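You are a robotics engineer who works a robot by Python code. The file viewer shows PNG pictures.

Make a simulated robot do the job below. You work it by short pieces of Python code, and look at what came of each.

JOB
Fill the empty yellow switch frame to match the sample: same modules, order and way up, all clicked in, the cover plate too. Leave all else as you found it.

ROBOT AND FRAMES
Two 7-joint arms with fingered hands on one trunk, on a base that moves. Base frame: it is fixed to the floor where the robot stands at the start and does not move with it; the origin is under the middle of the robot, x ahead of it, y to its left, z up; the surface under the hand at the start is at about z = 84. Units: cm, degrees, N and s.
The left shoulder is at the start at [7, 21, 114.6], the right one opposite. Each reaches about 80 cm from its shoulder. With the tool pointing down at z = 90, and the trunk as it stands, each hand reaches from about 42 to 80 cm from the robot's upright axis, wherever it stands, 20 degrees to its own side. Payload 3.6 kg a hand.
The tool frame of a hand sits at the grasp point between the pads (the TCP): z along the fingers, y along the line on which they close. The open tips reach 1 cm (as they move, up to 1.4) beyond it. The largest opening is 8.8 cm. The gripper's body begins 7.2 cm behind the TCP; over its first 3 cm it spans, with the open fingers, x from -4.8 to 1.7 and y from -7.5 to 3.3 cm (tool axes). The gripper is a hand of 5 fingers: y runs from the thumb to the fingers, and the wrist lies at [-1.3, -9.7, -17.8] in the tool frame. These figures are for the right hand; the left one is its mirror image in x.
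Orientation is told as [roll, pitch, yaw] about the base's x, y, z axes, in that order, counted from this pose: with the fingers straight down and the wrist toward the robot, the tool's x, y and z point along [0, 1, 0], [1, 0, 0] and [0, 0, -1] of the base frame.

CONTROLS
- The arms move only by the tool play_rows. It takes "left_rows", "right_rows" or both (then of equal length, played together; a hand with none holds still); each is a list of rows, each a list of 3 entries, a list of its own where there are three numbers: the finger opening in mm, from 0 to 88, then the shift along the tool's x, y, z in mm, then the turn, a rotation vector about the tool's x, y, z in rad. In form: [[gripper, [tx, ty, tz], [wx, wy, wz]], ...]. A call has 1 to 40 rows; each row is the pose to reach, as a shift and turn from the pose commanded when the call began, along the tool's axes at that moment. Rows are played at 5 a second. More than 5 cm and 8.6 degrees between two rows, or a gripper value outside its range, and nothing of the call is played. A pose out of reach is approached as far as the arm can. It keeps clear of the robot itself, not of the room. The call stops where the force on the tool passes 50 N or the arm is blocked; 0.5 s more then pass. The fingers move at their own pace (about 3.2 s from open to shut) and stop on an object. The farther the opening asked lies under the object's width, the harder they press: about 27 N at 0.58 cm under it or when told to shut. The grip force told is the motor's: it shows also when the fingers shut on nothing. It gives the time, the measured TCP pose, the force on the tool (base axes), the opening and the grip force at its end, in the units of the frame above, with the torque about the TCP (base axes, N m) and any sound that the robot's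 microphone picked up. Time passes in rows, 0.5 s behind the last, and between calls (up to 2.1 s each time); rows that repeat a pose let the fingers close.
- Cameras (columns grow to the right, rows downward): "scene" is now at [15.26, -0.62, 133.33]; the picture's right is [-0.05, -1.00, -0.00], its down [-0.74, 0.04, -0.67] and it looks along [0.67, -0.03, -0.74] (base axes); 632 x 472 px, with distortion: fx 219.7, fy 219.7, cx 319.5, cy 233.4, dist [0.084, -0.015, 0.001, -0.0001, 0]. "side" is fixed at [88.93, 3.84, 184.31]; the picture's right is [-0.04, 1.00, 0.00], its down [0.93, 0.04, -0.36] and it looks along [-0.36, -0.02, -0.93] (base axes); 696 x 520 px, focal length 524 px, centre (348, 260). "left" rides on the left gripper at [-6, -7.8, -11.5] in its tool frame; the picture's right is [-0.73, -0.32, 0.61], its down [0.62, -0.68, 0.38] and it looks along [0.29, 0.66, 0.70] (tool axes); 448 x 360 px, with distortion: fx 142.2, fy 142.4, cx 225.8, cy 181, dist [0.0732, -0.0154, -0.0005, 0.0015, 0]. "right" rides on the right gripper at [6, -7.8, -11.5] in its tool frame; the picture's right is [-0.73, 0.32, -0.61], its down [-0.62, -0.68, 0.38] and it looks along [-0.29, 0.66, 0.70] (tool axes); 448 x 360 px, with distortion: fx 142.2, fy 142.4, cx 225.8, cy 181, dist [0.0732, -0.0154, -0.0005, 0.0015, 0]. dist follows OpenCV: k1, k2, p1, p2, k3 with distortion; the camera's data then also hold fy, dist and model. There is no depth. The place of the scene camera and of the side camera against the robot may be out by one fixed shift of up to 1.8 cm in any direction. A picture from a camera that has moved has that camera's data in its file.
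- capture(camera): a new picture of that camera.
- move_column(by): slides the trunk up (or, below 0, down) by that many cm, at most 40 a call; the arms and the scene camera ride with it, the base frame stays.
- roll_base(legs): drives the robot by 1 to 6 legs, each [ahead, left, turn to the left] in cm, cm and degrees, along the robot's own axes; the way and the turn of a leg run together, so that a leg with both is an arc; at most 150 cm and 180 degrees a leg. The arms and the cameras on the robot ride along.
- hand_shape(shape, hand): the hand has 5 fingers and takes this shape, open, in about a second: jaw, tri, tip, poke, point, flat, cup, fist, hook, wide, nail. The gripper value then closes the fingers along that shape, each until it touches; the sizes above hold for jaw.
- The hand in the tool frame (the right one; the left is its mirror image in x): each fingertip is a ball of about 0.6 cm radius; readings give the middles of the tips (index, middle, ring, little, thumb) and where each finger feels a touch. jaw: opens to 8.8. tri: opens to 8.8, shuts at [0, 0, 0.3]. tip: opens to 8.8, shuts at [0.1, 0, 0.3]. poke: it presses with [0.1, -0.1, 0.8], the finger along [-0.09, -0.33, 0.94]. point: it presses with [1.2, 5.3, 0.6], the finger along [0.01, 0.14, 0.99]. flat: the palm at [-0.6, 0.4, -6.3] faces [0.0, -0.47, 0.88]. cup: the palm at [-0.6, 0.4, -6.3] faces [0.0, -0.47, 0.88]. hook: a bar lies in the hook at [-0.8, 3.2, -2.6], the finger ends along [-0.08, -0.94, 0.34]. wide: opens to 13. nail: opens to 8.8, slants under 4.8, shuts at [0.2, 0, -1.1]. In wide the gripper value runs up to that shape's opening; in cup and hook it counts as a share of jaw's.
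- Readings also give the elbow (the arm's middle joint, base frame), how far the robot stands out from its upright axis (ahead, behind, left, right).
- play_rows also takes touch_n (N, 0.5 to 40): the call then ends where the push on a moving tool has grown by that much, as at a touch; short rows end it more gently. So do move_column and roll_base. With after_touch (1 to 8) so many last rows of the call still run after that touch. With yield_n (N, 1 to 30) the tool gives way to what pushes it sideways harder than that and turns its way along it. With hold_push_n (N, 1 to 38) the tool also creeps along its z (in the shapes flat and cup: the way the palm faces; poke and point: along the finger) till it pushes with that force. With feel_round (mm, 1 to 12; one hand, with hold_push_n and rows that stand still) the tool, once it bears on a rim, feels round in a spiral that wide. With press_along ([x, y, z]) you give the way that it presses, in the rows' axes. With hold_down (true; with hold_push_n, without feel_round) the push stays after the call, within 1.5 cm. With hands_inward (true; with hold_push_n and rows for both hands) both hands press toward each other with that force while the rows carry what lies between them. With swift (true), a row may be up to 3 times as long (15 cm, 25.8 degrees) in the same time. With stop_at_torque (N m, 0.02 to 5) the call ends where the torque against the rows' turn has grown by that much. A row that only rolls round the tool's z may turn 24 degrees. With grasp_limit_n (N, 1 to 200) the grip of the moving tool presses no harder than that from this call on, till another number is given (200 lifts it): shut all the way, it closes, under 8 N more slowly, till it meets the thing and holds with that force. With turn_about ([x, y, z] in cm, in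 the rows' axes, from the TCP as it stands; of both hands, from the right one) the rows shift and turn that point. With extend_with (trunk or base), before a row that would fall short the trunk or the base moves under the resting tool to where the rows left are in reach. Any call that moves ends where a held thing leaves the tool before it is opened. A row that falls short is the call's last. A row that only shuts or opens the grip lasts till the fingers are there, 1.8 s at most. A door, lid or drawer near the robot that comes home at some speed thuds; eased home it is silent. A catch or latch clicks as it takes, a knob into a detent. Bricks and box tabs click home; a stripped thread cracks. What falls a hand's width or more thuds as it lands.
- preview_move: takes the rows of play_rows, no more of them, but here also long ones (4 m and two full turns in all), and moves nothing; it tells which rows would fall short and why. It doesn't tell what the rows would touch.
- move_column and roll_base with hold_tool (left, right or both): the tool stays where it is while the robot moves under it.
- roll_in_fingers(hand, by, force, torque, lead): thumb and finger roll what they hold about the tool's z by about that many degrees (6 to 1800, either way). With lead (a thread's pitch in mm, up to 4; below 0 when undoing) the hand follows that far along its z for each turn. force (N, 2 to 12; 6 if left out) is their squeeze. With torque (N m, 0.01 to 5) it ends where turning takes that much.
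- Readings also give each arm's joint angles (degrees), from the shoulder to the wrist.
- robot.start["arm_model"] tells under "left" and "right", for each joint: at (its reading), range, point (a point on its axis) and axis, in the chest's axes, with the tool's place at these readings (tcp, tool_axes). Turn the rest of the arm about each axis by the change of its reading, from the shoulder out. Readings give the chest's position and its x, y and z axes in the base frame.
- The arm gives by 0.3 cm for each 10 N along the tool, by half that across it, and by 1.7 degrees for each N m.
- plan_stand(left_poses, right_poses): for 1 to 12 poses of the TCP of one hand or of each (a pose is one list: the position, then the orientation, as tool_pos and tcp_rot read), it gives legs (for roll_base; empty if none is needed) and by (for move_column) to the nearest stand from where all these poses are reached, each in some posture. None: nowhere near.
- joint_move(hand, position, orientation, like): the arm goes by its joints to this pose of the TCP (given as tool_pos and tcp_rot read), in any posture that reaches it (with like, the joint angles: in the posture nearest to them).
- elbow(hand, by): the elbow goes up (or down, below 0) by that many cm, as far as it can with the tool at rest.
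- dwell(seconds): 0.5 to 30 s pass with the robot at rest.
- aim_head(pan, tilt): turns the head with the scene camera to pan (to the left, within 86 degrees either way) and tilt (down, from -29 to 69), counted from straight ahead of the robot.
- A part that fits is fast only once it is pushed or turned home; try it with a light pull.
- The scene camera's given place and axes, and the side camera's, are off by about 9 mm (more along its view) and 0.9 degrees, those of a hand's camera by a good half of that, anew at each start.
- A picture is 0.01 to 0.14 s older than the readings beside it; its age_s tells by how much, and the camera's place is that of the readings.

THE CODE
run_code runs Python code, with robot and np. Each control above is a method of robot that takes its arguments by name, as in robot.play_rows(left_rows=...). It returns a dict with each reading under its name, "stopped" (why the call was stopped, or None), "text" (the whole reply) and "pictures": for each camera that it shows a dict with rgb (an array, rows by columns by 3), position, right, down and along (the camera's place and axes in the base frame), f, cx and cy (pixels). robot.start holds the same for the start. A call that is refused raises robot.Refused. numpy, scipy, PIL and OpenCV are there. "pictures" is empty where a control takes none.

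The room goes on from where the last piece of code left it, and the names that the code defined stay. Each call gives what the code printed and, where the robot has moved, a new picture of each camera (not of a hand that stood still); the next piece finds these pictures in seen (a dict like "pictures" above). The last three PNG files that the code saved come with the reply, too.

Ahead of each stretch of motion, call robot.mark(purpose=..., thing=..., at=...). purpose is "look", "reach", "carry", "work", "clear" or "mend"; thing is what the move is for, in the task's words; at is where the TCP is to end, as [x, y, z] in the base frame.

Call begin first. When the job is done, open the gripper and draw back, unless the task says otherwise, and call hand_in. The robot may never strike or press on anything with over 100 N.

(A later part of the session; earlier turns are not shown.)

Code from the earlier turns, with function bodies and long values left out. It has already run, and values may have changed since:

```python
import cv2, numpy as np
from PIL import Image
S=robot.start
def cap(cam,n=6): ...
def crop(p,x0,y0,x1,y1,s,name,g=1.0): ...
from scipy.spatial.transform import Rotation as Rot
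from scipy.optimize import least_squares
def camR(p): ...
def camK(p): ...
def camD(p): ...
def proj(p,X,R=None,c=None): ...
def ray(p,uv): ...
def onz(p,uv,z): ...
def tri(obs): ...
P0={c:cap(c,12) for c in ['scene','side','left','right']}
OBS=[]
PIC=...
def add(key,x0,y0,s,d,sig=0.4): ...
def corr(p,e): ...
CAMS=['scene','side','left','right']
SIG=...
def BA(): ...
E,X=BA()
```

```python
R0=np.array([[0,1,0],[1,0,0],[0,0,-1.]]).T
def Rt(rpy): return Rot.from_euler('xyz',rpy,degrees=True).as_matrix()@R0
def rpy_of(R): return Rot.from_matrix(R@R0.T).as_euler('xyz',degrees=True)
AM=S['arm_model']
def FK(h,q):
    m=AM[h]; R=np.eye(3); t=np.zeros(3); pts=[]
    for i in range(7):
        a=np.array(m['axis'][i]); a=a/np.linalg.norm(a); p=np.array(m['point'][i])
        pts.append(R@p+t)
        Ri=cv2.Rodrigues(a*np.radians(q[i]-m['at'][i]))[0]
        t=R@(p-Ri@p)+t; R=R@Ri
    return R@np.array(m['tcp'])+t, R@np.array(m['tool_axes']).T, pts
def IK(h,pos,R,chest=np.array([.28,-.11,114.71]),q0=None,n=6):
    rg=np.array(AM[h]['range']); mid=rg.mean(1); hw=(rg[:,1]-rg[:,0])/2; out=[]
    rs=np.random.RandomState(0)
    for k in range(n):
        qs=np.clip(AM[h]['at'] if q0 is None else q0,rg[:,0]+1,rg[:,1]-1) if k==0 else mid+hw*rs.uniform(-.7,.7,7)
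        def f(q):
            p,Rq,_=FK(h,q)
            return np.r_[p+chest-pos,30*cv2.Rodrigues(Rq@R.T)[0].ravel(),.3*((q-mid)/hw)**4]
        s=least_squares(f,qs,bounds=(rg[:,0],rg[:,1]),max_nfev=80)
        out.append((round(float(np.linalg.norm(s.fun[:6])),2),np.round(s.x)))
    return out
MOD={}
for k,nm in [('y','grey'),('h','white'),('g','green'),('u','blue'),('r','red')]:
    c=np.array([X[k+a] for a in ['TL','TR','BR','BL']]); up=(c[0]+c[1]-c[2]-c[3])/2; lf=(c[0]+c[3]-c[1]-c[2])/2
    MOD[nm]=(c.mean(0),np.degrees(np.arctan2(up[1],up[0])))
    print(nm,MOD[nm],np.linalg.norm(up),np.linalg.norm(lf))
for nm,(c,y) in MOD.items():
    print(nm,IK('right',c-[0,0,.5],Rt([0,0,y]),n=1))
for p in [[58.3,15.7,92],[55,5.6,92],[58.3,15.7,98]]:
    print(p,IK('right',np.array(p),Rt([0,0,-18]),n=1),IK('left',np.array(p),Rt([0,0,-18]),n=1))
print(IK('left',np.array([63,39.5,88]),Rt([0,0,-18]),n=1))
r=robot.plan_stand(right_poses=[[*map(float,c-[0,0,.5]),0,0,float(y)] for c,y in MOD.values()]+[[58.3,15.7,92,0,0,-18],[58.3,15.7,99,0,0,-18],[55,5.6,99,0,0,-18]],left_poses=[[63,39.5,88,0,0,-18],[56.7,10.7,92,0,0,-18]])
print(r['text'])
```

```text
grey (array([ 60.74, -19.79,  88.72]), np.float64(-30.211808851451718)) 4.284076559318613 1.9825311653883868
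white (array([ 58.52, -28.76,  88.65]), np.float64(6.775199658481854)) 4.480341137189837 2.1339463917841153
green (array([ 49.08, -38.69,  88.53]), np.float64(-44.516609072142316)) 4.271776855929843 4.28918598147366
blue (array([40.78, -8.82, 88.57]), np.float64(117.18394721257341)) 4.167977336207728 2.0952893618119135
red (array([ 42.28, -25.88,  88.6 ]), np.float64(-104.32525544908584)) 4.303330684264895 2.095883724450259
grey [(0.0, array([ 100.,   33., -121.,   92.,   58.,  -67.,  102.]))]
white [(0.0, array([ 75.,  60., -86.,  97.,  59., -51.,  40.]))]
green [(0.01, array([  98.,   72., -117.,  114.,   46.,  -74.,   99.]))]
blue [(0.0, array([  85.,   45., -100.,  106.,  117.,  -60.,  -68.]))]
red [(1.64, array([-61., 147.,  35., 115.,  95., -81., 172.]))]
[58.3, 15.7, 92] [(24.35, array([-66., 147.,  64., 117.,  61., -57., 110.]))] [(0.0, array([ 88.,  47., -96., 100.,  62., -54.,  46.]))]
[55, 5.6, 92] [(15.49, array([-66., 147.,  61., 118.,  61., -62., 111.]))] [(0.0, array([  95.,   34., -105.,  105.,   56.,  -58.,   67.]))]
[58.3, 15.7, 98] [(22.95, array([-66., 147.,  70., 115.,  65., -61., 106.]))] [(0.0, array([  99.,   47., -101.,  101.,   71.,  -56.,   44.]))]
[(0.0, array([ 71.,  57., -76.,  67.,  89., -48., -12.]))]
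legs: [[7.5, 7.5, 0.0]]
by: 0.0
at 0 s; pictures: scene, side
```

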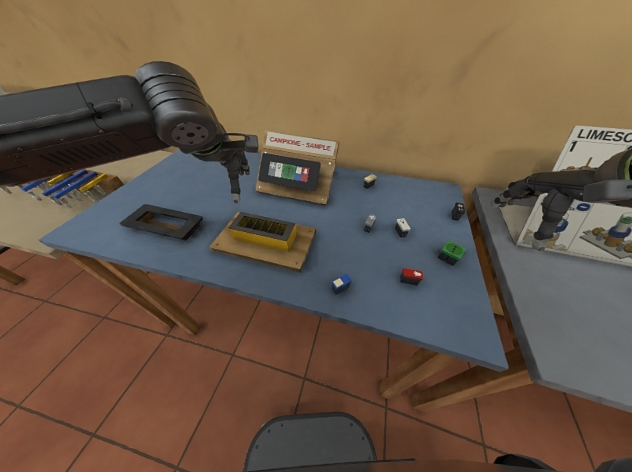

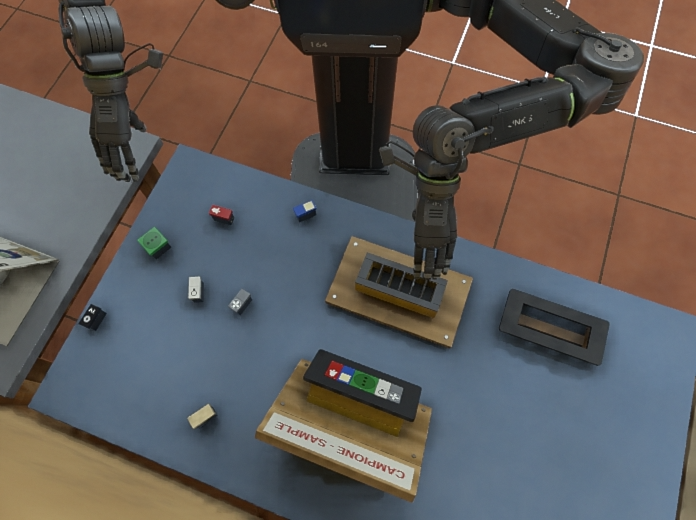

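```python
FC=np.mean([X[n] for n in ['oFL','oFR','oNL','oNR','fFL','fFR','fNL','fNR']],0); FY=-18.25
def ax(y): 
    a=np.radians(y); return np.array([np.cos(a),np.sin(a),0]),np.array([-np.sin(a),np.cos(a),0])
U,Lf=ax(FY)
slot={'grey':2.5,'white':1.5,'green':0,'blue':-1.5,'red':-2.5}
def ikb(h,p,yaw,b,q0=[85,45,-100,100,70,-60,30]):
    Rb=Rot.from_euler('z',b[2],degrees=True).as_matrix()
    pl=Rb.T@(np.array(p)-[b[0],b[1],b[3]])
    q0=list(q0); q0[6]=np.clip(50-(yaw-b[2])*(1 if h=='right' else -1),-160,160)
    return IK(h,pl,Rt([0,0,yaw-b[2]]),q0=q0,n=1)[0]
for b in [(0,0,0,0),(0,0,0,8),(5,8,0,5),(5,15,-18,5),(0,12,0,5)]:
    print('base',b)
    for nm,(c,y) in MOD.items():
        t=FC+Lf*slot[nm]*2.15+[0,0,5]
        print(' ',nm,ikb('right',c,y,b),ikb('right',t,FY,b))
        if nm in('red',): print('   flip',ikb('right',c,y+180,b),ikb('right',t,FY+180,b))
    print('  cover',ikb('left',[63,39.5,88],FY,b),ikb('left',FC+[0,0,3],FY,b))
```

```text
base (0, 0, 0, 0)
  grey (0.0, array([ 101.,   33., -121.,   92.,   59.,  -67.,  102.])) (0.02, array([ 103.,  -22., -116.,   49.,   82.,  -75.,   93.]))
  white (0.0, array([ 76.,  60., -87.,  97.,  59., -51.,  40.])) (0.01, array([ 107.,  -18., -118.,   59.,   84.,  -73.,   97.]))
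  green (0.01, array([ 100.,   72., -118.,  115.,   46.,  -74.,   99.])) (0.01, array([ 111.,  -12., -121.,   70.,   85.,  -70.,  102.]))
  blue (0.0, array([  85.,   45., -100.,  107.,  118.,  -60.,  -67.])) (0.0, array([ 115.,   -7., -123.,   80.,   84.,  -68.,  107.]))
  red (0.26, array([ 121.,   27., -147.,  113.,   99.,  -80.,  172.])) (0.0, array([ 117.,   -4., -124.,   86.,   83.,  -67.,  109.]))
   flip (0.0, array([ 67.,  77., -79., 113., 109., -54., -51.])) (6.0, array([ 108.,   -5., -133.,   53.,  164.,  -81., -125.]))
  cover (0.0, array([ 71.,  57., -76.,  67.,  89., -48., -13.])) (0.0, array([  96.,   41., -102.,  104.,   62.,  -56.,   56.]))
base (0, 0, 0, 8)
  grey (0.0, array([  86.,   33., -115.,   86.,   47.,  -66.,  103.])) (0.02, array([  89.,  -22., -112.,   45.,   66.,  -74.,   94.]))
  white (0.0, array([ 61.,  56., -79.,  91.,  51., -46.,  40.])) (0.01, array([  94.,  -18., -116.,   55.,   70.,  -72.,  100.]))
  green (0.0, array([  78.,   69., -107.,  108.,   36.,  -69.,  104.])) (0.01, array([  99.,  -12., -120.,   68.,   72.,  -70.,  106.]))
  blue (0.0, array([ 73.,  43., -97., 100., 110., -57., -72.])) (0.0, array([ 102.,   -7., -123.,   78.,   72.,  -69.,  111.]))
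  red (1.55, array([ 107.,   26., -147.,  104.,   94.,  -76.,  172.])) (0.0, array([ 104.,   -4., -124.,   84.,   71.,  -68.,  114.]))
   flip (0.0, array([ 48.,  72., -70., 106., 103., -49., -56.])) (4.89, array([  98.,  -10., -138.,   43.,  164.,  -81., -130.]))
  cover (0.0, array([ 57.,  51., -64.,  59.,  85., -43., -20.])) (0.0, array([ 80.,  40., -97., 101.,  50., -55.,  56.]))
base (5, 8, 0, 5)
  grey (0.0, array([  90.,   51., -114.,  103.,   44.,  -67.,   99.])) (0.0, array([ 110.,   -7., -124.,   85.,   77.,  -68.,  115.]))
  white (0.0, array([ 59.,  72., -76.,  99.,  60., -42.,  30.])) (0.0, array([ 112.,   -4., -125.,   90.,   76.,  -68.,  117.]))
  green (0.0, array([ 55.,  86., -79., 113.,  38., -64.,  91.])) (0.0, array([ 114.,    0., -127.,   98.,   74.,  -67.,  120.]))
  blue (0.0, array([ 76.,  61., -99., 115., 112., -60., -76.])) (0.0, array([ 115.,    5., -128.,  105.,   71.,  -66.,  123.]))
  red (2.64, array([ 111.,   48., -147.,  118.,   79.,  -81.,  172.])) (0.0, array([ 116.,    9., -129.,  109.,   69.,  -67.,  124.]))
   flip (0.0, array([  8.,  87., -31., 110., 116., -52., -72.])) (1.24, array([ 107.,    2., -139.,   63.,  164.,  -81., -131.]))
  cover (0.0, array([ 62.,  61., -76.,  89.,  68., -42.,  14.])) (0.0, array([  94.,   30., -109.,  110.,   50.,  -59.,   78.]))
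base (5, 15, -18, 5)
  grey (0.0, array([  83.,   31., -104.,   81.,   48.,  -60.,   80.])) (0.01, array([ 103.,  -15., -115.,   77.,   70.,  -69.,  101.]))
  white (0.0, array([ 67.,  45., -77.,  72.,  74., -45.,   3.])) (0.01, array([ 105.,  -11., -116.,   82.,   69.,  -67.,  103.]))
  green (0.0, array([ 75.,  60., -94.,  91.,  45., -58.,  74.])) (0.0, array([ 107.,   -6., -118.,   89.,   68.,  -66.,  106.]))
  blue (0.0, array([  86.,   40., -109.,   96.,  125.,  -66.,  -94.])) (0.0, array([ 109.,   -1., -120.,   96.,   67.,  -64.,  107.]))
  red (0.01, array([ 111.,   28., -146.,  104.,   83.,  -76.,  158.])) (0.0, array([ 109.,    3., -121.,   99.,   65.,  -64.,  108.]))
   flip (0.0, array([ 75.,  61., -93.,  86., 122., -63., -83.])) (4.94, array([ 107.,  -12., -139.,   57.,  164.,  -81., -140.]))
  cover (0.0, array([ 51.,  84., -74., 107.,  55., -37.,  40.])) (0.0, array([ 101.,   40., -117.,  119.,   47.,  -65.,   93.]))
base (0, 12, 0, 5)
  grey (0.0, array([  83.,   50., -104.,   88.,   47.,  -62.,   86.])) (0.0, array([ 106.,   -1., -123.,   79.,   74.,  -67.,  106.]))
  white (0.0, array([ 62.,  65., -76.,  81.,  73., -41.,  12.])) (0.0, array([ 107.,    3., -124.,   85.,   72.,  -66.,  108.]))
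  green (0.0, array([ 63.,  80., -84.,  98.,  44., -58.,  81.])) (0.0, array([ 109.,    8., -125.,   92.,   70.,  -66.,  110.]))
  blue (0.0, array([  81.,   59., -103.,  102.,  121.,  -64.,  -88.])) (0.0, array([ 110.,   14., -126.,   98.,   67.,  -66.,  111.]))
  red (1.13, array([ 112.,   49., -147.,  108.,   78.,  -81.,  161.])) (0.0, array([ 111.,   17., -126.,  102.,   65.,  -66.,  112.]))
   flip (0.0, array([ 52.,  81., -71.,  94., 121., -59., -79.])) (3.92, array([ 107.,    4., -143.,   59.,  164.,  -81., -137.]))
  cover (0.0, array([ 65.,  49., -77.,  77.,  68., -45.,  13.])) (0.0, array([  91.,   20., -105.,   93.,   55.,  -57.,   70.]))
at 0 s; pictures: none, as the robot has not moved
```

```python
def ov(p,box,s,name=None,g=.6,pts=[],lines=[],balls=[]):
    x0,y0,x1,y1=box
    c=cv2.resize(np.ascontiguousarray(p['rgb'][y0:y1,x0:x1]),None,fx=s,fy=s,interpolation=cv2.INTER_CUBIC)
    c=(255*(c/255.)**g).astype(np.uint8)
    T=lambda Q:((proj(p,Q)+.5-[x0,y0])*s-.5)
    for Q in pts:
        u=T(Q)[0]; cv2.circle(c,tuple(np.round(u).astype(int)),2,(255,0,0),-1)
    for Q in lines:
        Q=np.array(Q); QQ=np.concatenate([np.linspace(a,b,8) for a,b in zip(Q[:-1],Q[1:])])
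        cv2.polylines(c,[np.round(T(QQ)*16).astype(np.int32)],False,(255,0,255),1,cv2.LINE_AA,4)
    for Q in balls:
        d=Q-p['position']; d/=np.linalg.norm(d); a=np.cross(d,[.1,.9,.3]); a/=np.linalg.norm(a); b=np.cross(d,a)
        th=np.linspace(0,2*np.pi,30)[:,None]
        cv2.polylines(c,[np.round(T(Q+.6*(np.cos(th)*a+np.sin(th)*b))*16).astype(np.int32)],False,(0,255,255),1,cv2.LINE_AA,4)
    if name: Image.fromarray(c).save(name)
    return c
def pose(r,h): return np.array(r[h+'_tool_pos'],float),Rt(r[h+'_tcp_rot'])
def tips(r,h):
    p,R=pose(r,h); return np.array(r[h+'_fingertips'])@R.T+p
def hs(ims,name):
    H=max(i.shape[0] for i in ims)
    Image.fromarray(np.hstack([np.pad(i,((0,H-i.shape[0]),(0,0),(0,0))) for i in ims])).save(name)
C={c:corr(P0[c],E[c]) for c in CAMS}
B=list(tips(S,'left'))+list(tips(S,'right'))
hs([ov(C['right'],(190,145,270,265),8,balls=B[5:]),ov(C['left'],(190,155,270,275),8,balls=B[:5])],'a.png')
hs([ov(C['side'],(85,100,165,200),8,balls=B),ov(C['side'],(395,195,475,295),8,balls=B)],'b.png')
hs([ov(C['scene'],(205,140,275,220),8,balls=B),ov(C['scene'],(480,175,570,255),8,balls=B)],'c.png')
```

```text
at 0 s; pictures: a.png, b.png, c.png
```

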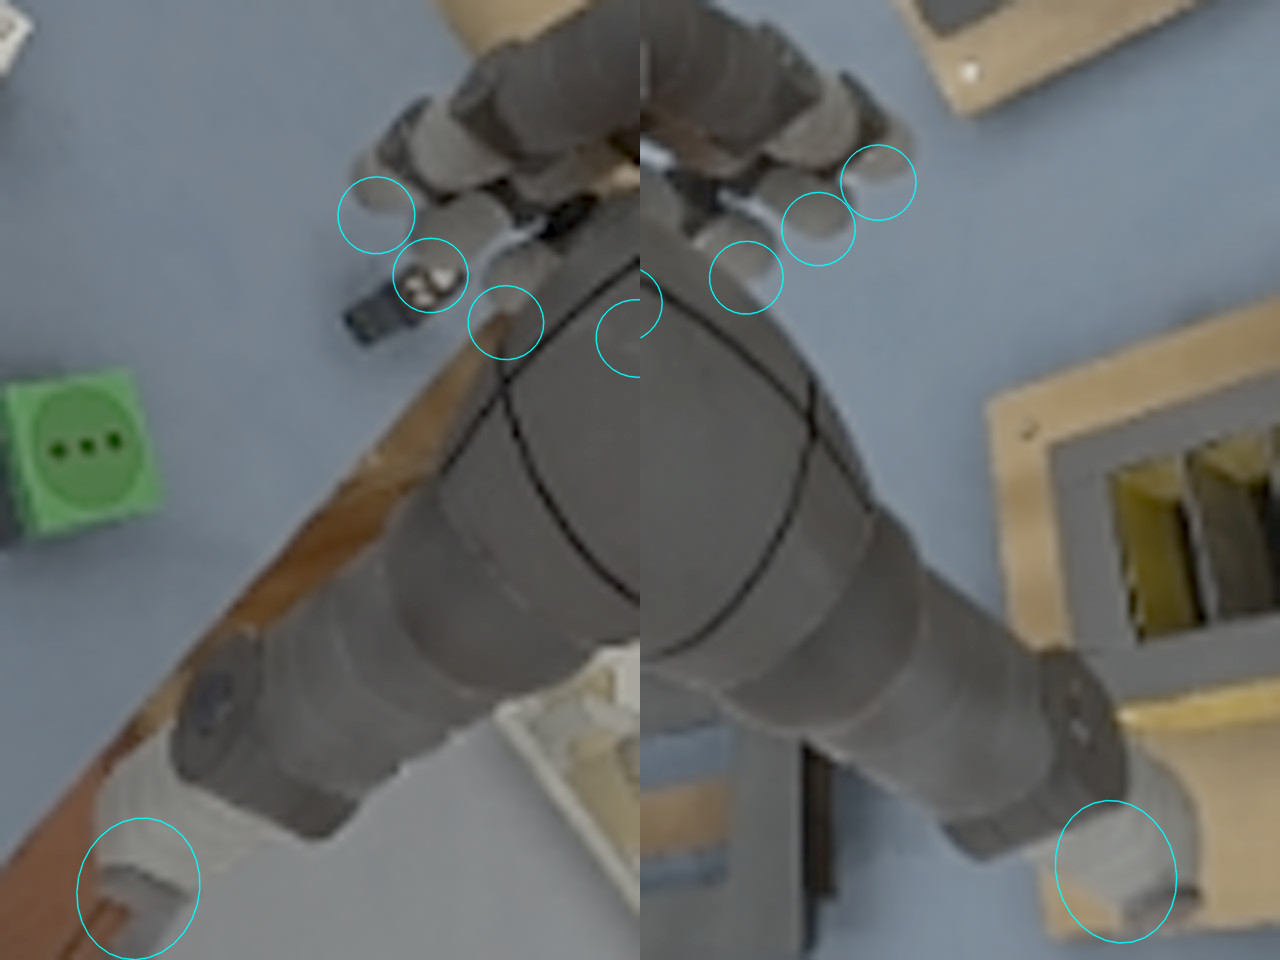

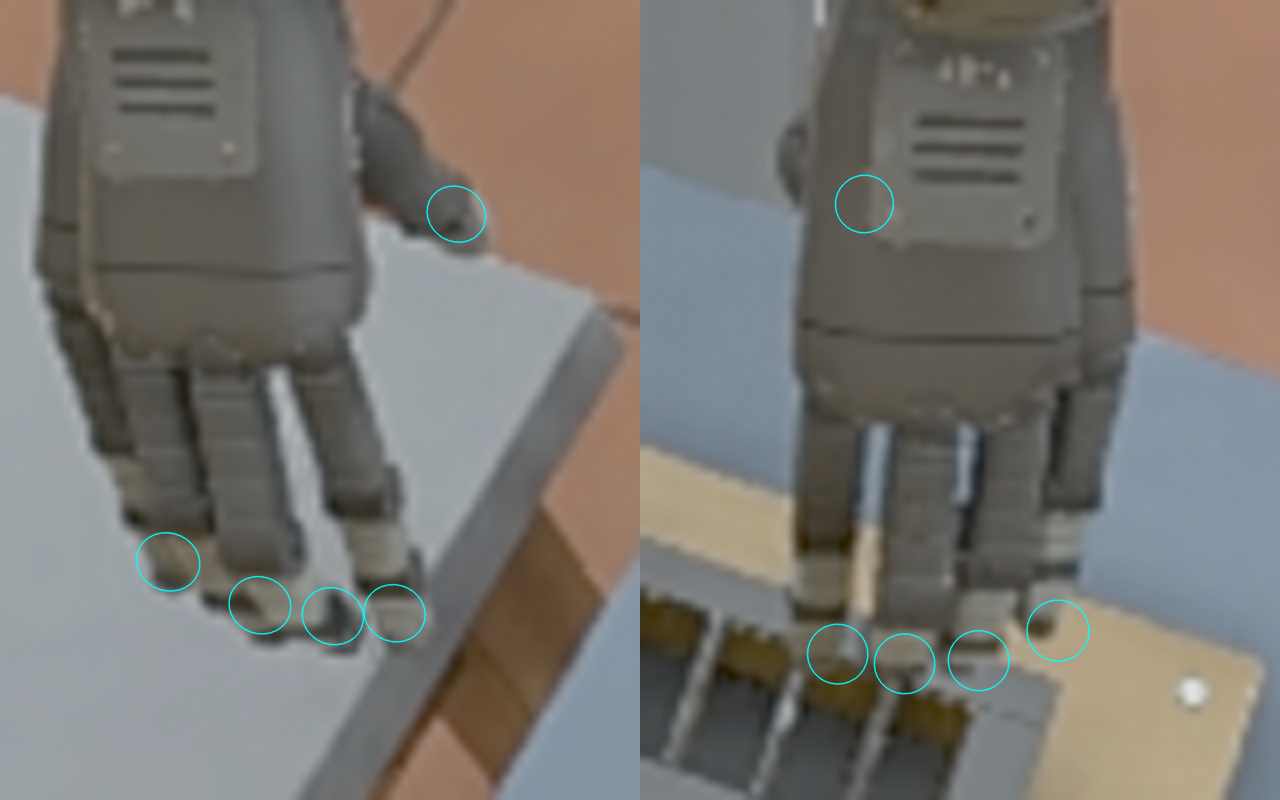

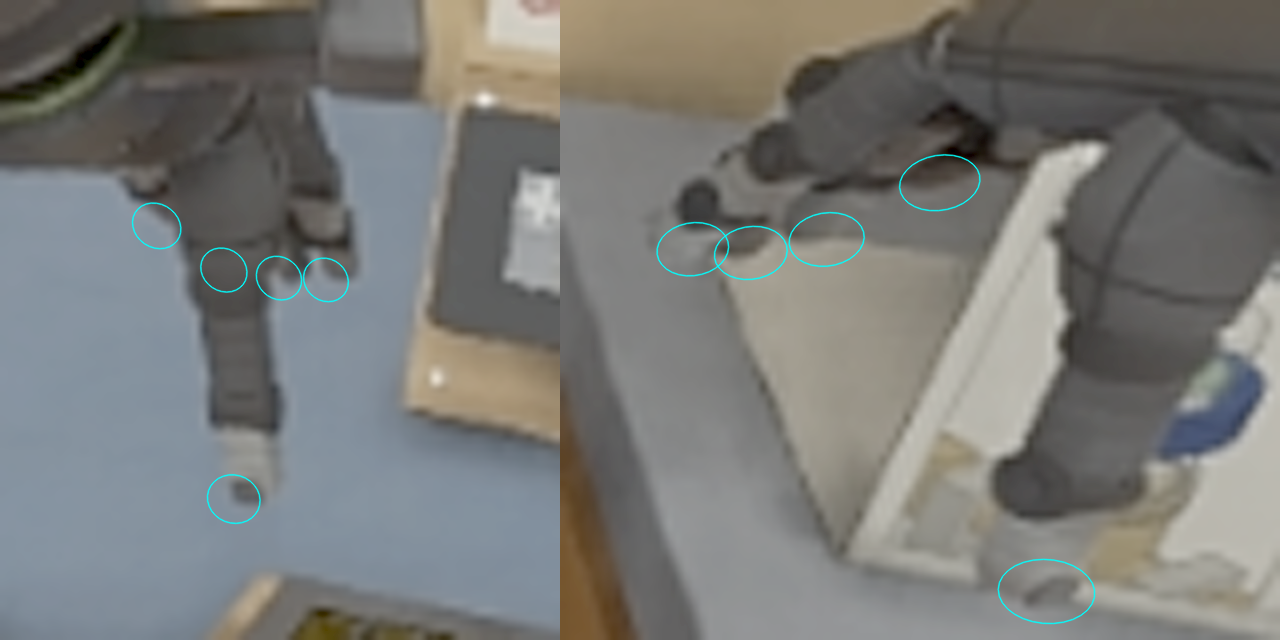

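```python
KN=[] # known points: (key, X, uv, sig)
def addk(key,x0,y0,s,lst,sig=1.0):
    for Q,(a,b) in lst: KN.append((key,np.array(Q),np.array([x0+a/s-.5,y0+b/s-.5]),sig))
addk('right0',190,145,8,[(B[5],(385,175)),(B[6],(447,238)),(B[7],(519,280))],.8); addk('right0',190,145,8,[(B[9],(148,890))],2)
addk('left0',190,155,8,[(B[0],(238,147)),(B[1],(178,204)),(B[2],(103,250))],.8); addk('left0',190,155,8,[(B[4],(503,865))],2)
addk('scene0',205,140,8,[(B[0],(330,258)),(B[1],(278,270)),(B[4],(250,483))])
addk('scene0',480,175,8,[(B[5],(123,232)),(B[6],(185,232)),(B[9],(480,578))])
addk('side0',85,100,8,[(B[5],(400,620)),(B[6],(333,625)),(B[7],(262,610)),(B[9],(460,228))])
addk('side0',395,195,8,[(B[0],(180,643)),(B[1],(265,650))])
GONE={}
def BA(verbose=True):
    names=sorted({o[1] for o in OBS}); names=[n for n in names if sum(o[1]==n for o in OBS)>1]
    X0=np.array([tri([(PIC[o[0]][1],o[2]) for o in OBS if o[1]==n])[0] for n in names])
    idx={n:i for i,n in enumerate(names)}
    G={k:[o for o in OBS if o[0]==k and o[1] in idx] for k in PIC}
    G={k:([idx[o[1]] for o in g],np.array([o[2] for o in g]),np.array([o[3] for o in g])[:,None]) for k,g in G.items() if g}
    Kn={k:[o for o in KN if o[0]==k] for k in PIC}
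    Kn={k:(np.array([o[1] for o in g]),np.array([o[2] for o in g]),np.array([o[3] for o in g])[:,None]) for k,g in Kn.items() if g}
    keys=list(PIC); n0=24+6*len(keys)
    flat=[[idx[a+b] for b in ['NL','NR','FL','FR']] for a in 'sbw']+[[idx[a+b] for a in 'fo' for b in ['NL','NR','FL','FR']]]+[[idx[a+b] for a in 'ghruy' for b in ['TL','TR','BL','BR']]]
    def cams(v):
        E={c:v[6*i:6*i+6] for i,c in enumerate(CAMS)}
        return E,{k:corr(PIC[k][1],E[PIC[k][0]]+v[24+6*j:30+6*j]) for j,k in enumerate(keys)}
    def res(v):
        E,Q=cams(v); X=v[n0:].reshape(-1,3); r=[]
        for k,(i,uv,sg) in G.items(): r.append(((proj(Q[k],X[i])-uv)/sg).ravel())
        for k,(Y,uv,sg) in Kn.items(): r.append(((proj(Q[k],Y)-uv)/sg).ravel())
        for c in CAMS: r.append(E[c]/SIG[c])
        r.append((v[24:n0].reshape(-1,6)/[.05,.05,.05,.002,.002,.002]).ravel())
        for f in flat: r.append((X[f,2]-X[f,2].mean())/.04)
        return np.concatenate(r)
    s=least_squares(res,np.r_[np.zeros(n0),X0.ravel()],loss='soft_l1',f_scale=2,x_scale='jac',max_nfev=25)
    E,Q=cams(s.x)
    if verbose:
        print('rms',np.sqrt(np.mean(s.fun**2)))
        for c in CAMS: print(c,E[c][:3],np.degrees(E[c][3:]))
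        for j,k in enumerate(keys): print('  ',k,s.x[24+6*j:27+6*j],np.degrees(s.x[27+6*j:30+6*j]))
    return E,dict(zip(names,s.x[n0:].reshape(-1,3))),Q
def summary():
    global FC,FY,U,Lf
    for k,nm in [('y','grey'),('h','white'),('g','green'),('u','blue'),('r','red')]:
        c=np.array([X[k+a] for a in ['TL','TR','BR','BL']]); up=(c[0]+c[1]-c[2]-c[3])/2; lf=(c[0]+c[3]-c[1]-c[2])/2
        MOD[nm]=(c.mean(0),np.degrees(np.arctan2(up[1],up[0])))
        print(nm,MOD[nm][0],round(MOD[nm][1],1),np.linalg.norm(up).round(2),np.linalg.norm(lf).round(2))
    for k in 'ofsbw':
        c=np.array([X[k+a] for a in ['FL','FR','NR','NL']]); up=(c[0]+c[1]-c[2]-c[3])/2; lf=(c[0]+c[3]-c[1]-c[2])/2
        print(k,c.mean(0),(np.degrees(np.arctan2(lf[1],lf[0]))-90).round(2),np.linalg.norm(up).round(2),np.linalg.norm(lf).round(2))
E,X,Q=BA(); summary()
```

```text
rms 0.6131869258603639
scene [ 0.88  0.04 -0.84] [-0.57  0.76 -0.51]
side [-0.26 -0.24 -0.28] [ 0.01 -0.62  0.38]
left [-0.41  0.09  0.37] [-0.1   0.37  0.08]
right [-0.39  0.72  0.15] [-0.13 -0.5   0.01]
   scene0 [ 0.  0. -0.] [-0.01  0.02 -0.01]
   side0 [-0. -0. -0.] [ 0.   -0.02  0.01]
   left0 [-0.01  0.    0.01] [-0.01  0.04  0.01]
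   right0 [-0.01  0.01  0.  ] [-0.01 -0.05  0.  ]
grey [ 60.63 -19.87  87.96] -30.4 4.34 2.01
white [ 58.36 -28.95  87.96] 6.4 4.54 2.19
green [ 48.77 -38.95  87.95] -44.9 4.35 4.34
blue [40.48 -8.71 87.96] 117.0 4.25 2.11
red [ 41.93 -26.01  87.96] -104.4 4.36 2.13
o [56.6  11.02 90.77] -18.51 3.9 12.76
f [56.6  10.99 90.76] -18.58 6.43 16.2
s [56.55 11.02 86.02] -18.45 11.96 22.87
b [56.56 11.04 85.87] -18.48 14.8 25.83
w [63.15 40.22 87.29] -18.43 4.4 13.19
at 0 s; pictures: none, as the robot has not moved
```

```python
from scipy.ndimage import gaussian_filter1d
LAST=S
def show(r,hs_=('right',)):
    print('t',r['time'],'stopped:',r['stopped'])
    for h in hs_:
        print(h,r[h+'_tool_pos'],r[h+'_tcp_rot'],'F',r[h+'_ft_force'],'T',r[h+'_torque'],'w',r[h+'_width'],'g',r[h+'_grasp_force']); print('  q',r[h+'_joint angles'],'\n  tips',r[h+'_fingertips'])
    for k in r:
        if k not in S: print('  ',k,':',r[k])
def torows(h,poses,base=None):
    p0,R_=pose(LAST,h) if base is None else base
    return [[float(g),[float(a) for a in R_.T@(np.array(p)-p0)*10],[float(a) for a in Rot.from_matrix(R_.T@Rt(o)).as_rotvec()]] for p,o,g in poses]
GR={'left':88.,'right':88.}
def path(h,wps,v=3.5,w=7.5,n=None,blend=1.0):
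    W=np.array([[*LAST[h+'_tool_pos'],*LAST[h+'_tcp_rot'],GR[h]]]+[[*p,*o,g] for p,o,g in wps],float)
    d=np.diff(W,axis=0); T=np.maximum(np.maximum(np.linalg.norm(d[:,:3],axis=1)/v,np.linalg.norm(d[:,3:6],axis=1)/w),1e-3)
    s=np.r_[0,np.cumsum(T)]; N=1000; ss=np.linspace(0,s[-1],N)
    D=np.stack([np.interp(ss,s,W[:,i]) for i in range(7)],1)
    if len(wps)>1 and blend>0:
        Dp=np.r_[2*D[0]-D[:0:-1],D,2*D[-1]-D[-2::-1]]
        D=gaussian_filter1d(Dp,.5*blend/s[-1]*N,axis=0)[N-1:2*N-1]
    m=int(np.ceil(s[-1]))+2 if n is None else n
    sp=np.minimum(1,np.minimum(np.arange(1,m+1),np.arange(m,0,-1))/3); u=np.cumsum(sp)/sp.sum()*s[-1]
    O=np.stack([np.interp(u,ss,D[:,i]) for i in range(7)],1)
    return [(o[:3],o[3:6],round(o[6],2)) for o in O]
def play(right=None,left=None,quiet=False,**kw):
    global LAST
    a={}
    if right is not None: a['right_rows']=right; 
    if left is not None: a['left_rows']=left; 
    r=robot.play_rows(**a,**kw); LAST=r
    if right is not None: GR['right']=right[-1][0]
    if left is not None: GR['left']=left[-1][0]
    if not quiet: show(r,[h for h in('right','left') if h+'_rows' in a])
    return r
def go(h,wps,v=3.5,w=7.5,blend=1.0,**kw): return play(**{h:torows(h,path(h,wps,v,w,blend=blend))},**kw)
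def mark(p,t,at): robot.mark(purpose=p,thing=t,at=[round(float(a),2) for a in at])
FC=np.array([56.6,11.0,90.77]); FY=-18.5; U,Lf=ax(FY); PITCH=2.17
up=lambda z:np.array([0,0,z])
seq=[]
for nm,off in [('red',90),('grey',90),('green',90),('green',0),('white',90),('white',0),('blue',0)]:
    c,y=MOD[nm]; t=FC+Lf*slot[nm]*PITCH
    ps=[(c+up(6),[0,0,y+off],50),(c,[0,0,y+off],50),(c+up(9),[0,0,y+off],50),(t+up(7),[0,0,FY+off],50),(t+up(1),[0,0,FY+off],50)]
    lp=[([63,40,99],[0,0,-18.5],88)]*5
    r=robot.preview_move(right_rows=torows('right',ps),left_rows=torows('left',lp)); print(nm,off,r['text'])
```

```text
red 90 every row is in reach
left fingertips at the last pose, as now bent (base frame): [[67.3, 38.0, 98.9], [67.9, 39.3, 98.8], [68.3, 40.6, 99.1], [68.5, 41.9, 100.7], [58.1, 41.6, 99.0]]
right fingertips at the last pose, as now bent (base frame): [[55.8, 10.6, 91.4], [57.2, 10.3, 91.3], [58.5, 9.9, 91.6], [59.7, 9.3, 93.2], [53.2, 1.1, 91.5]]
grey 90 every row is in reach
left fingertips at the last pose, as now bent (base frame): [[67.3, 38.0, 98.9], [67.9, 39.3, 98.8], [68.3, 40.6, 99.1], [68.5, 41.9, 100.7], [58.1, 41.6, 99.0]]
right fingertips at the last pose, as now bent (base frame): [[59.3, 20.9, 91.4], [60.6, 20.6, 91.3], [62.0, 20.1, 91.6], [63.1, 19.5, 93.2], [56.6, 11.4, 91.5]]
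green 90 every row is in reach
left fingertips at the last pose, as now bent (base frame): [[67.3, 38.0, 98.9], [67.9, 39.3, 98.8], [68.3, 40.6, 99.1], [68.5, 41.9, 100.7], [58.1, 41.6, 99.0]]
right fingertips at the last pose, as now bent (base frame): [[57.5, 15.8, 91.4], [58.9, 15.4, 91.3], [60.2, 15.0, 91.6], [61.4, 14.4, 93.2], [54.9, 6.2, 91.5]]
green 0 every row is in reach
left fingertips at the last pose, as now bent (base frame): [[67.3, 38.0, 98.9], [67.9, 39.3, 98.8], [68.3, 40.6, 99.1], [68.5, 41.9, 100.7], [58.1, 41.6, 99.0]]
right fingertips at the last pose, as now bent (base frame): [[61.3, 9.9, 91.4], [60.9, 8.6, 91.3], [60.5, 7.2, 91.6], [59.9, 6.1, 93.2], [51.7, 12.6, 91.5]]
white 90 every row is in reach
left fingertips at the last pose, as now bent (base frame): [[67.3, 38.0, 98.9], [67.9, 39.3, 98.8], [68.3, 40.6, 99.1], [68.5, 41.9, 100.7], [58.1, 41.6, 99.0]]
right fingertips at the last pose, as now bent (base frame): [[58.6, 18.9, 91.4], [59.9, 18.5, 91.3], [61.3, 18.1, 91.6], [62.4, 17.5, 93.2], [55.9, 9.3, 91.5]]
white 0 every row is in reach
left fingertips at the last pose, as now bent (base frame): [[67.3, 38.0, 98.9], [67.9, 39.3, 98.8], [68.3, 40.6, 99.1], [68.5, 41.9, 100.7], [58.1, 41.6, 99.0]]
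right fingertips at the last pose, as now bent (base frame): [[62.3, 13.0, 91.4], [62.0, 11.6, 91.3], [61.5, 10.3, 91.6], [60.9, 9.1, 93.2], [52.8, 15.7, 91.5]]
blue 0 every row is in reach
left fingertips at the last pose, as now bent (base frame): [[67.3, 38.0, 98.9], [67.9, 39.3, 98.8], [68.3, 40.6, 99.1], [68.5, 41.9, 100.7], [58.1, 41.6, 99.0]]
right fingertips at the last pose, as now bent (base frame): [[60.2, 6.8, 91.4], [59.9, 5.5, 91.3], [59.5, 4.1, 91.6], [58.9, 3.0, 93.2], [50.7, 9.5, 91.5]]
at 0 s; pictures: scene, side
```

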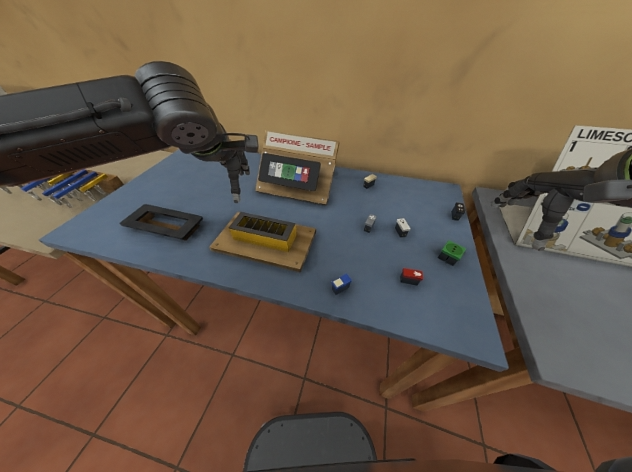

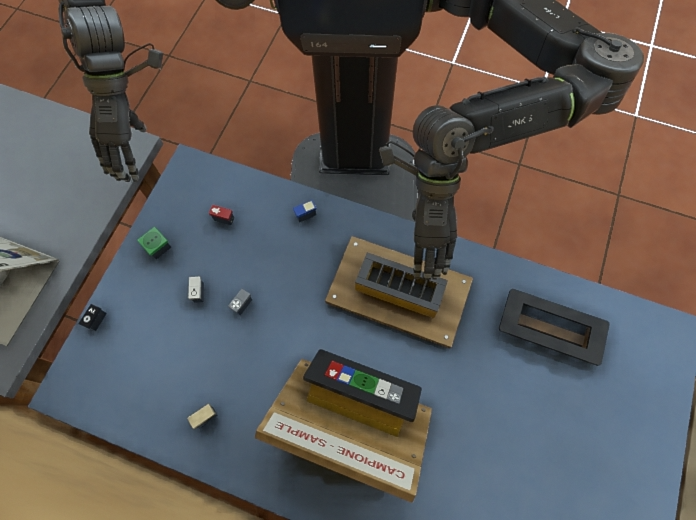

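```python
c,y=MOD['red']
mark('reach','red bell module',c+up(4))
LAST=robot.hand_shape(shape='tri',hand='right'); show(LAST)
pr=path('right',[(c+up(4),[0,0,y+90],45)],n=11)
pl=path('left',[([63.15,40.2,100],[0,0,-18.5],88)],n=11)
r=play(right=torows('right',pr),left=torows('left',pl)); print(r['text'])
def snap(cams=CAMS,n=8):
    return {c:cap(c,n if c in('left','right') else 3) for c in cams}
P1=snap(); R1=r
C={c:corr(P1[c],E[c]) for c in CAMS}
def quad(k,n=['TL','TR','BR','BL','TL']): return [X[k+a] for a in n]
QL=[quad(k) for k in 'ghruy']+[quad(k,['FL','FR','NR','NL','FL']) for k in 'ofbw']
ov(C['right'],(0,0,448,360),3,'a.png',lines=QL,balls=tips(r,'right'))
ov(C['left'],(0,0,448,360),3,'b.png',lines=QL[5:],balls=tips(r,'left'))
```

```text
t 0.9 stopped: None
right [40.01, -36.33, 106.82] [0.2, 0.1, -0.1] F [-0.7, 0.6, 0.2] T [0.03, 0.0, -0.02] w 8.65 g 0.0
  q [32.1, 112.8, -21.9, 131.0, 91.1, -55.1, 37.3] 
  tips [[0.68, 4.96, 0.22], [-0.71, 5.11, 0.34], [-2.1, -0.7, -4.22], [-3.14, -0.67, -4.77], [0.0, -5.0, 0.06]]
t 4.5 stopped: None
right [41.93, -26.1, 91.74] [0.2, -0.3, -13.9] F [0.3, -0.8, -0.1] T [0.0, -0.02, 0.01] w 4.41 g 0.0
  q [-42.9, 119.7, 23.7, 140.5, 43.2, -61.3, 104.7] 
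  tips [[0.7, 2.78, 0.46], [-0.83, 2.87, 0.45], [-2.08, -0.6, -4.61], [-3.11, -0.7, -5.19], [-0.01, -2.87, 0.3]]
left [63.19, 40.29, 100.01] [-0.3, -0.1, -18.1] F [0.9, -0.6, 0.6] T [0.0, -0.01, 0.02] w 8.79 g 0.1
  q [95.3, 59.9, -92.2, 68.6, 98.6, -56.6, -11.2] 
  tips [[-0.49, 4.89, 0.24], [0.85, 5.03, 0.27], [2.29, 5.0, -0.01], [3.63, 4.83, -1.5], [0.07, -5.02, 0.11]]
   left joints allow a turn about the tool's z of : [40.0, -100.0]
   right joints allow a turn about the tool's z of : [60.0, -60.0]
time: 4.5
left_tool_pos: [63.19, 40.29, 100.01]
left_tcp_rot: [-0.3, -0.1, -18.1]
left_ft_force: [0.9, -0.6, 0.6]
left_torque: [0.0, -0.01, 0.02]
left_width: 8.79
left_grasp_force: 0.1
left_shape: jaw
left_fingertips: [[-0.49, 4.89, 0.24], [0.85, 5.03, 0.27], [2.29, 5.0, -0.01], [3.63, 4.83, -1.5], [0.07, -5.02, 0.11]]
left_joint angles: [95.3, 59.9, -92.2, 68.6, 98.6, -56.6, -11.2]
left_elbow: [24.74, 45.97, 116.33]
right_tool_pos: [41.93, -26.1, 91.74]
right_tcp_rot: [0.2, -0.3, -13.9]
right_ft_force: [0.3, -0.8, -0.1]
right_torque: [0.0, -0.02, 0.01]
right_width: 4.41
right_grasp_force: 0.0
right_shape: tri
right_fingertips: [[0.7, 2.78, 0.46], [-0.83, 2.87, 0.45], [-2.08, -0.6, -4.61], [-3.11, -0.7, -5.19], [-0.01, -2.87, 0.3]]
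right_joint angles: [-42.9, 119.7, 23.7, 140.5, 43.2, -61.3, 104.7]
right_elbow: [19.64, -46.95, 124.49]
left joints allow a turn about the tool's z of: [40.0, -100.0]
right joints allow a turn about the tool's z of: [60.0, -60.0]
trunk travel left (down, up): [-68.2, 25.8]
robot x, y, heading: [0.02, -0.27, 0.3]
stands out: [69.7, 26.7, 52.3, 54.6]
chest position: [0.3, 0.07, 114.69]
chest axes: [[1.0, 0.0, -0.0025], [0.0, 1.0, -0.0003], [0.0025, 0.0003, 1.0]]
head pan, tilt: [-3.0, 47.6]
code7:11: RuntimeWarning: invalid value encountered in cast
  cv2.polylines(c,[np.round(T(QQ)*16).astype(np.int32)],False,(255,0,255),1,cv2.LINE_AA,4)
at 5 s; pictures: scene, right, left, side, a.png, b.png
```

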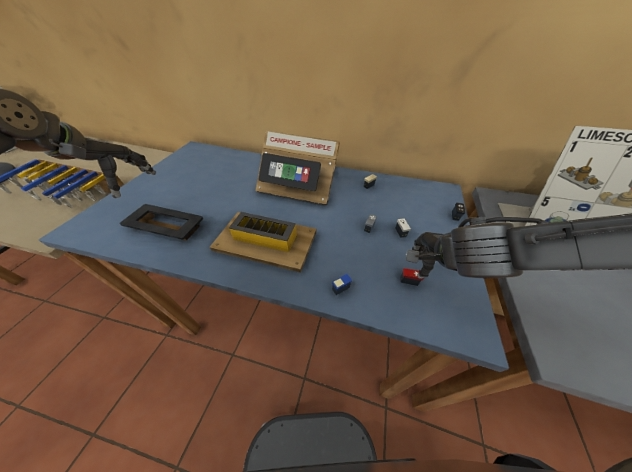

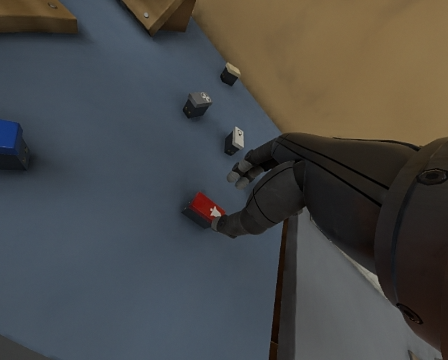

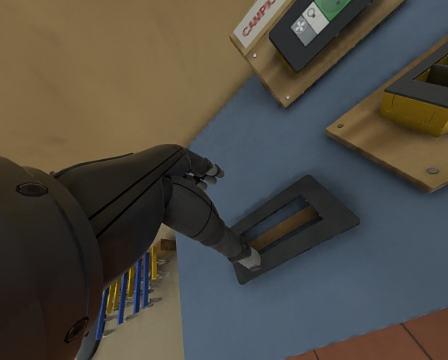

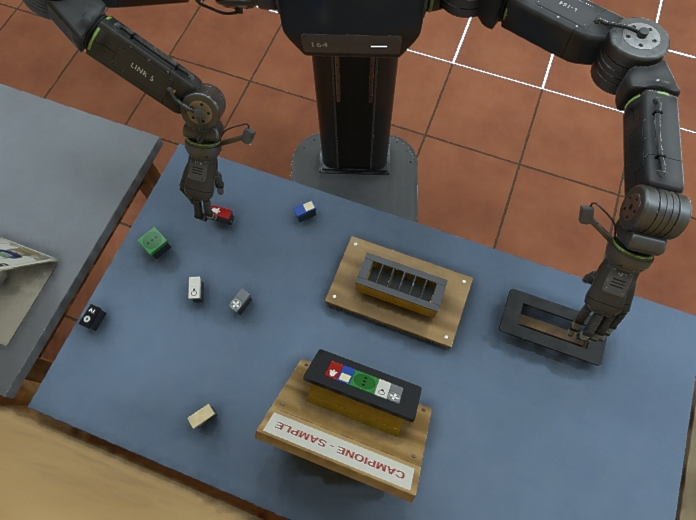

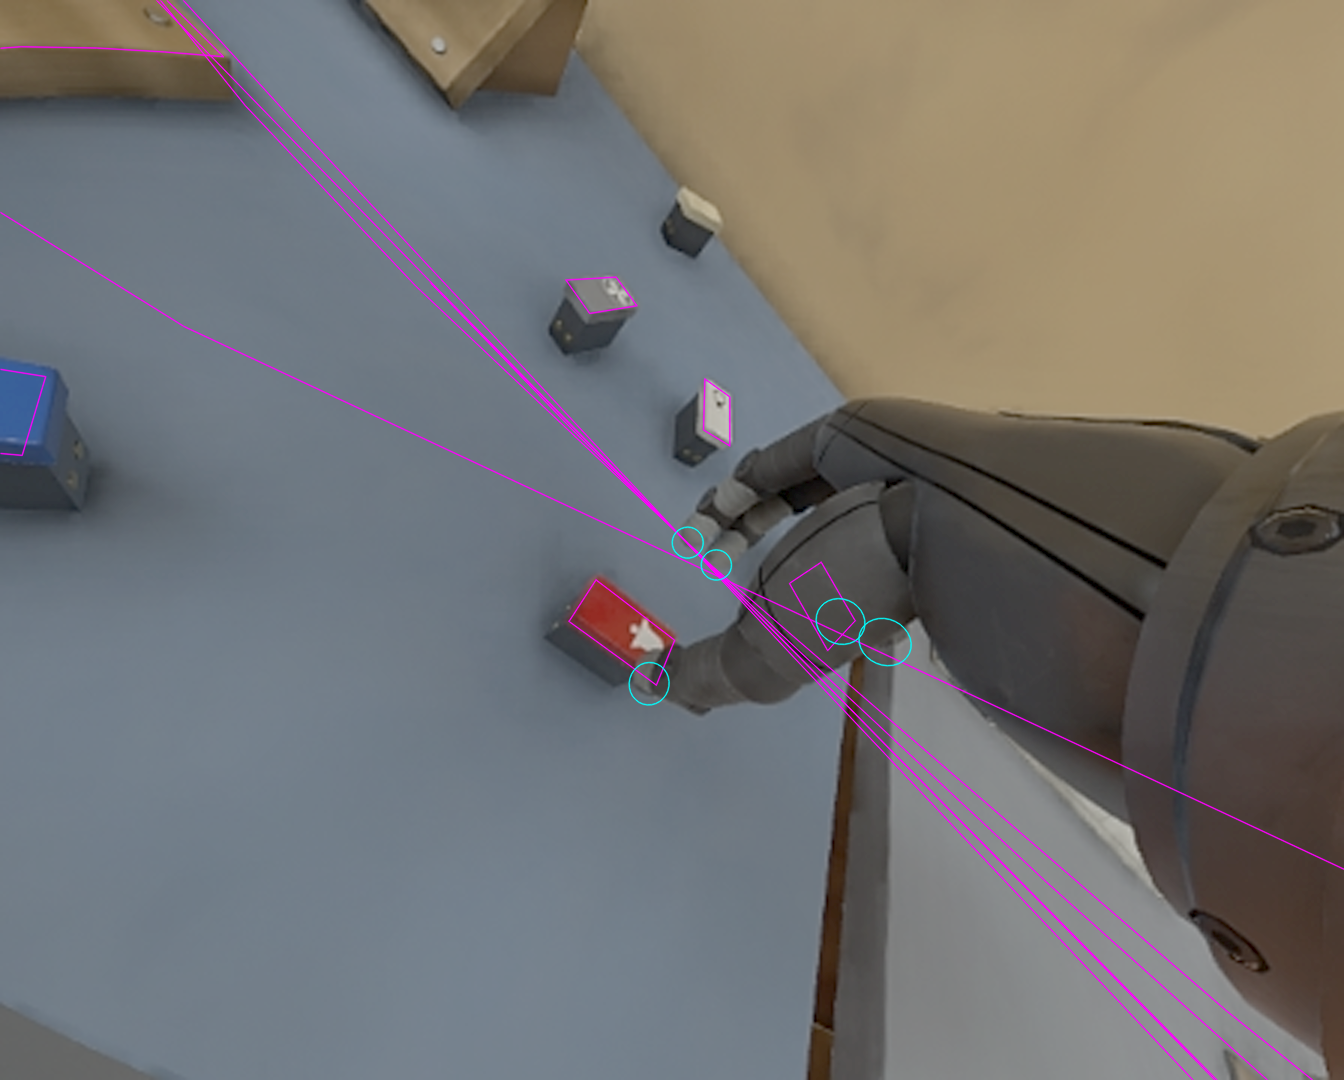

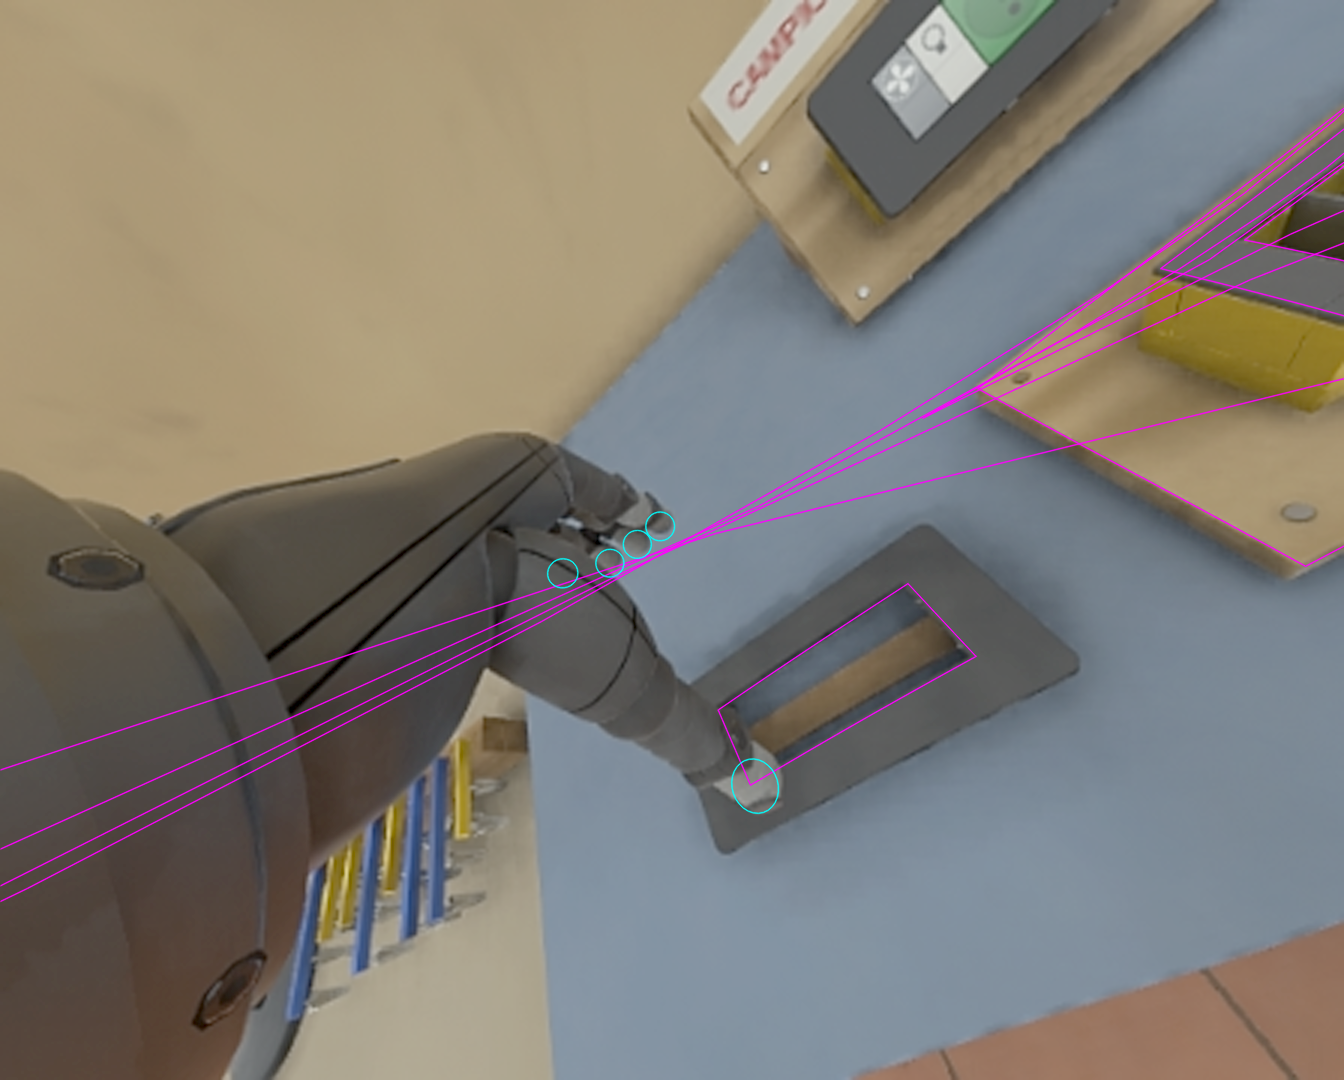

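```python
def ov(p,box,s,name=None,g=.6,pts=[],lines=[],balls=[]):
    x0,y0,x1,y1=box
    c=cv2.resize(np.ascontiguousarray(p['rgb'][y0:y1,x0:x1]),None,fx=s,fy=s,interpolation=cv2.INTER_CUBIC)
    c=(255*(c/255.)**g).astype(np.uint8)
    T=lambda Q:((proj(p,Q)+.5-[x0,y0])*s-.5)
    def vis(Q):
        Y=(np.atleast_2d(Q)-p['position'])@camR(p); return (Y[:,2]>0)&(np.hypot(Y[:,0],Y[:,1])<2.1*Y[:,2])
    for Q in pts:
        if vis(Q)[0]: cv2.circle(c,tuple(np.round(T(Q)[0]).astype(int)),2,(255,0,0),-1)
    for Q in lines:
        Q=np.array(Q); QQ=np.concatenate([np.linspace(a,b,12) for a,b in zip(Q[:-1],Q[1:])]); v=vis(QQ)
        for i in range(len(QQ)-1):
            if v[i] and v[i+1]: cv2.polylines(c,[np.round(T(QQ[i:i+2])*16).astype(np.int32)],False,(255,0,255),1,cv2.LINE_AA,4)
    for Q in balls:
        d=Q-p['position']; d/=np.linalg.norm(d); a=np.cross(d,[.1,.9,.3]); a/=np.linalg.norm(a); b=np.cross(d,a)
        th=np.linspace(0,2*np.pi,30)[:,None]
        cv2.polylines(c,[np.round(T(Q+.6*(np.cos(th)*a+np.sin(th)*b))*16).astype(np.int32)],False,(0,255,255),1,cv2.LINE_AA,4)
    if name: Image.fromarray(c).save(name)
    return c
ov(C['right'],(170,160,260,245),12,'a.png')
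hs([ov(C['right'],(170,50,260,165),8),ov(C['right'],(0,100,50,185),8)],'b.png')
ov(C['left'],(220,30,448,295),5,'c.png')
c,y=MOD['red']; t=FC+Lf*slot['red']*PITCH
print(robot.preview_move(right_rows=torows('right',[(c,[0,0,y+90],45),(c+up(9),[0,0,y+90],45),(t+up(6),[0,0,FY+90],45),(t+up(1),[0,0,FY+90],45)]))['text'])
```

```text
right hand would fall short: row 3, 4 (row 3: joint 1, 2 at its end (1 is at the shoulder); short by 10.1 cm and 25.0 degrees; another posture of the arm reaches the last pose; with extend_with the robot looks for a place from which the rows are in reach)
right fingertips at the last pose, as now bent (base frame): [[55.2, 8.7, 91.2], [56.7, 8.3, 91.2], [56.8, 4.6, 96.2], [57.7, 4.1, 96.8], [54.0, 3.0, 91.4]]
at 5 s; pictures: scene, side, a.png, b.png, c.png
```

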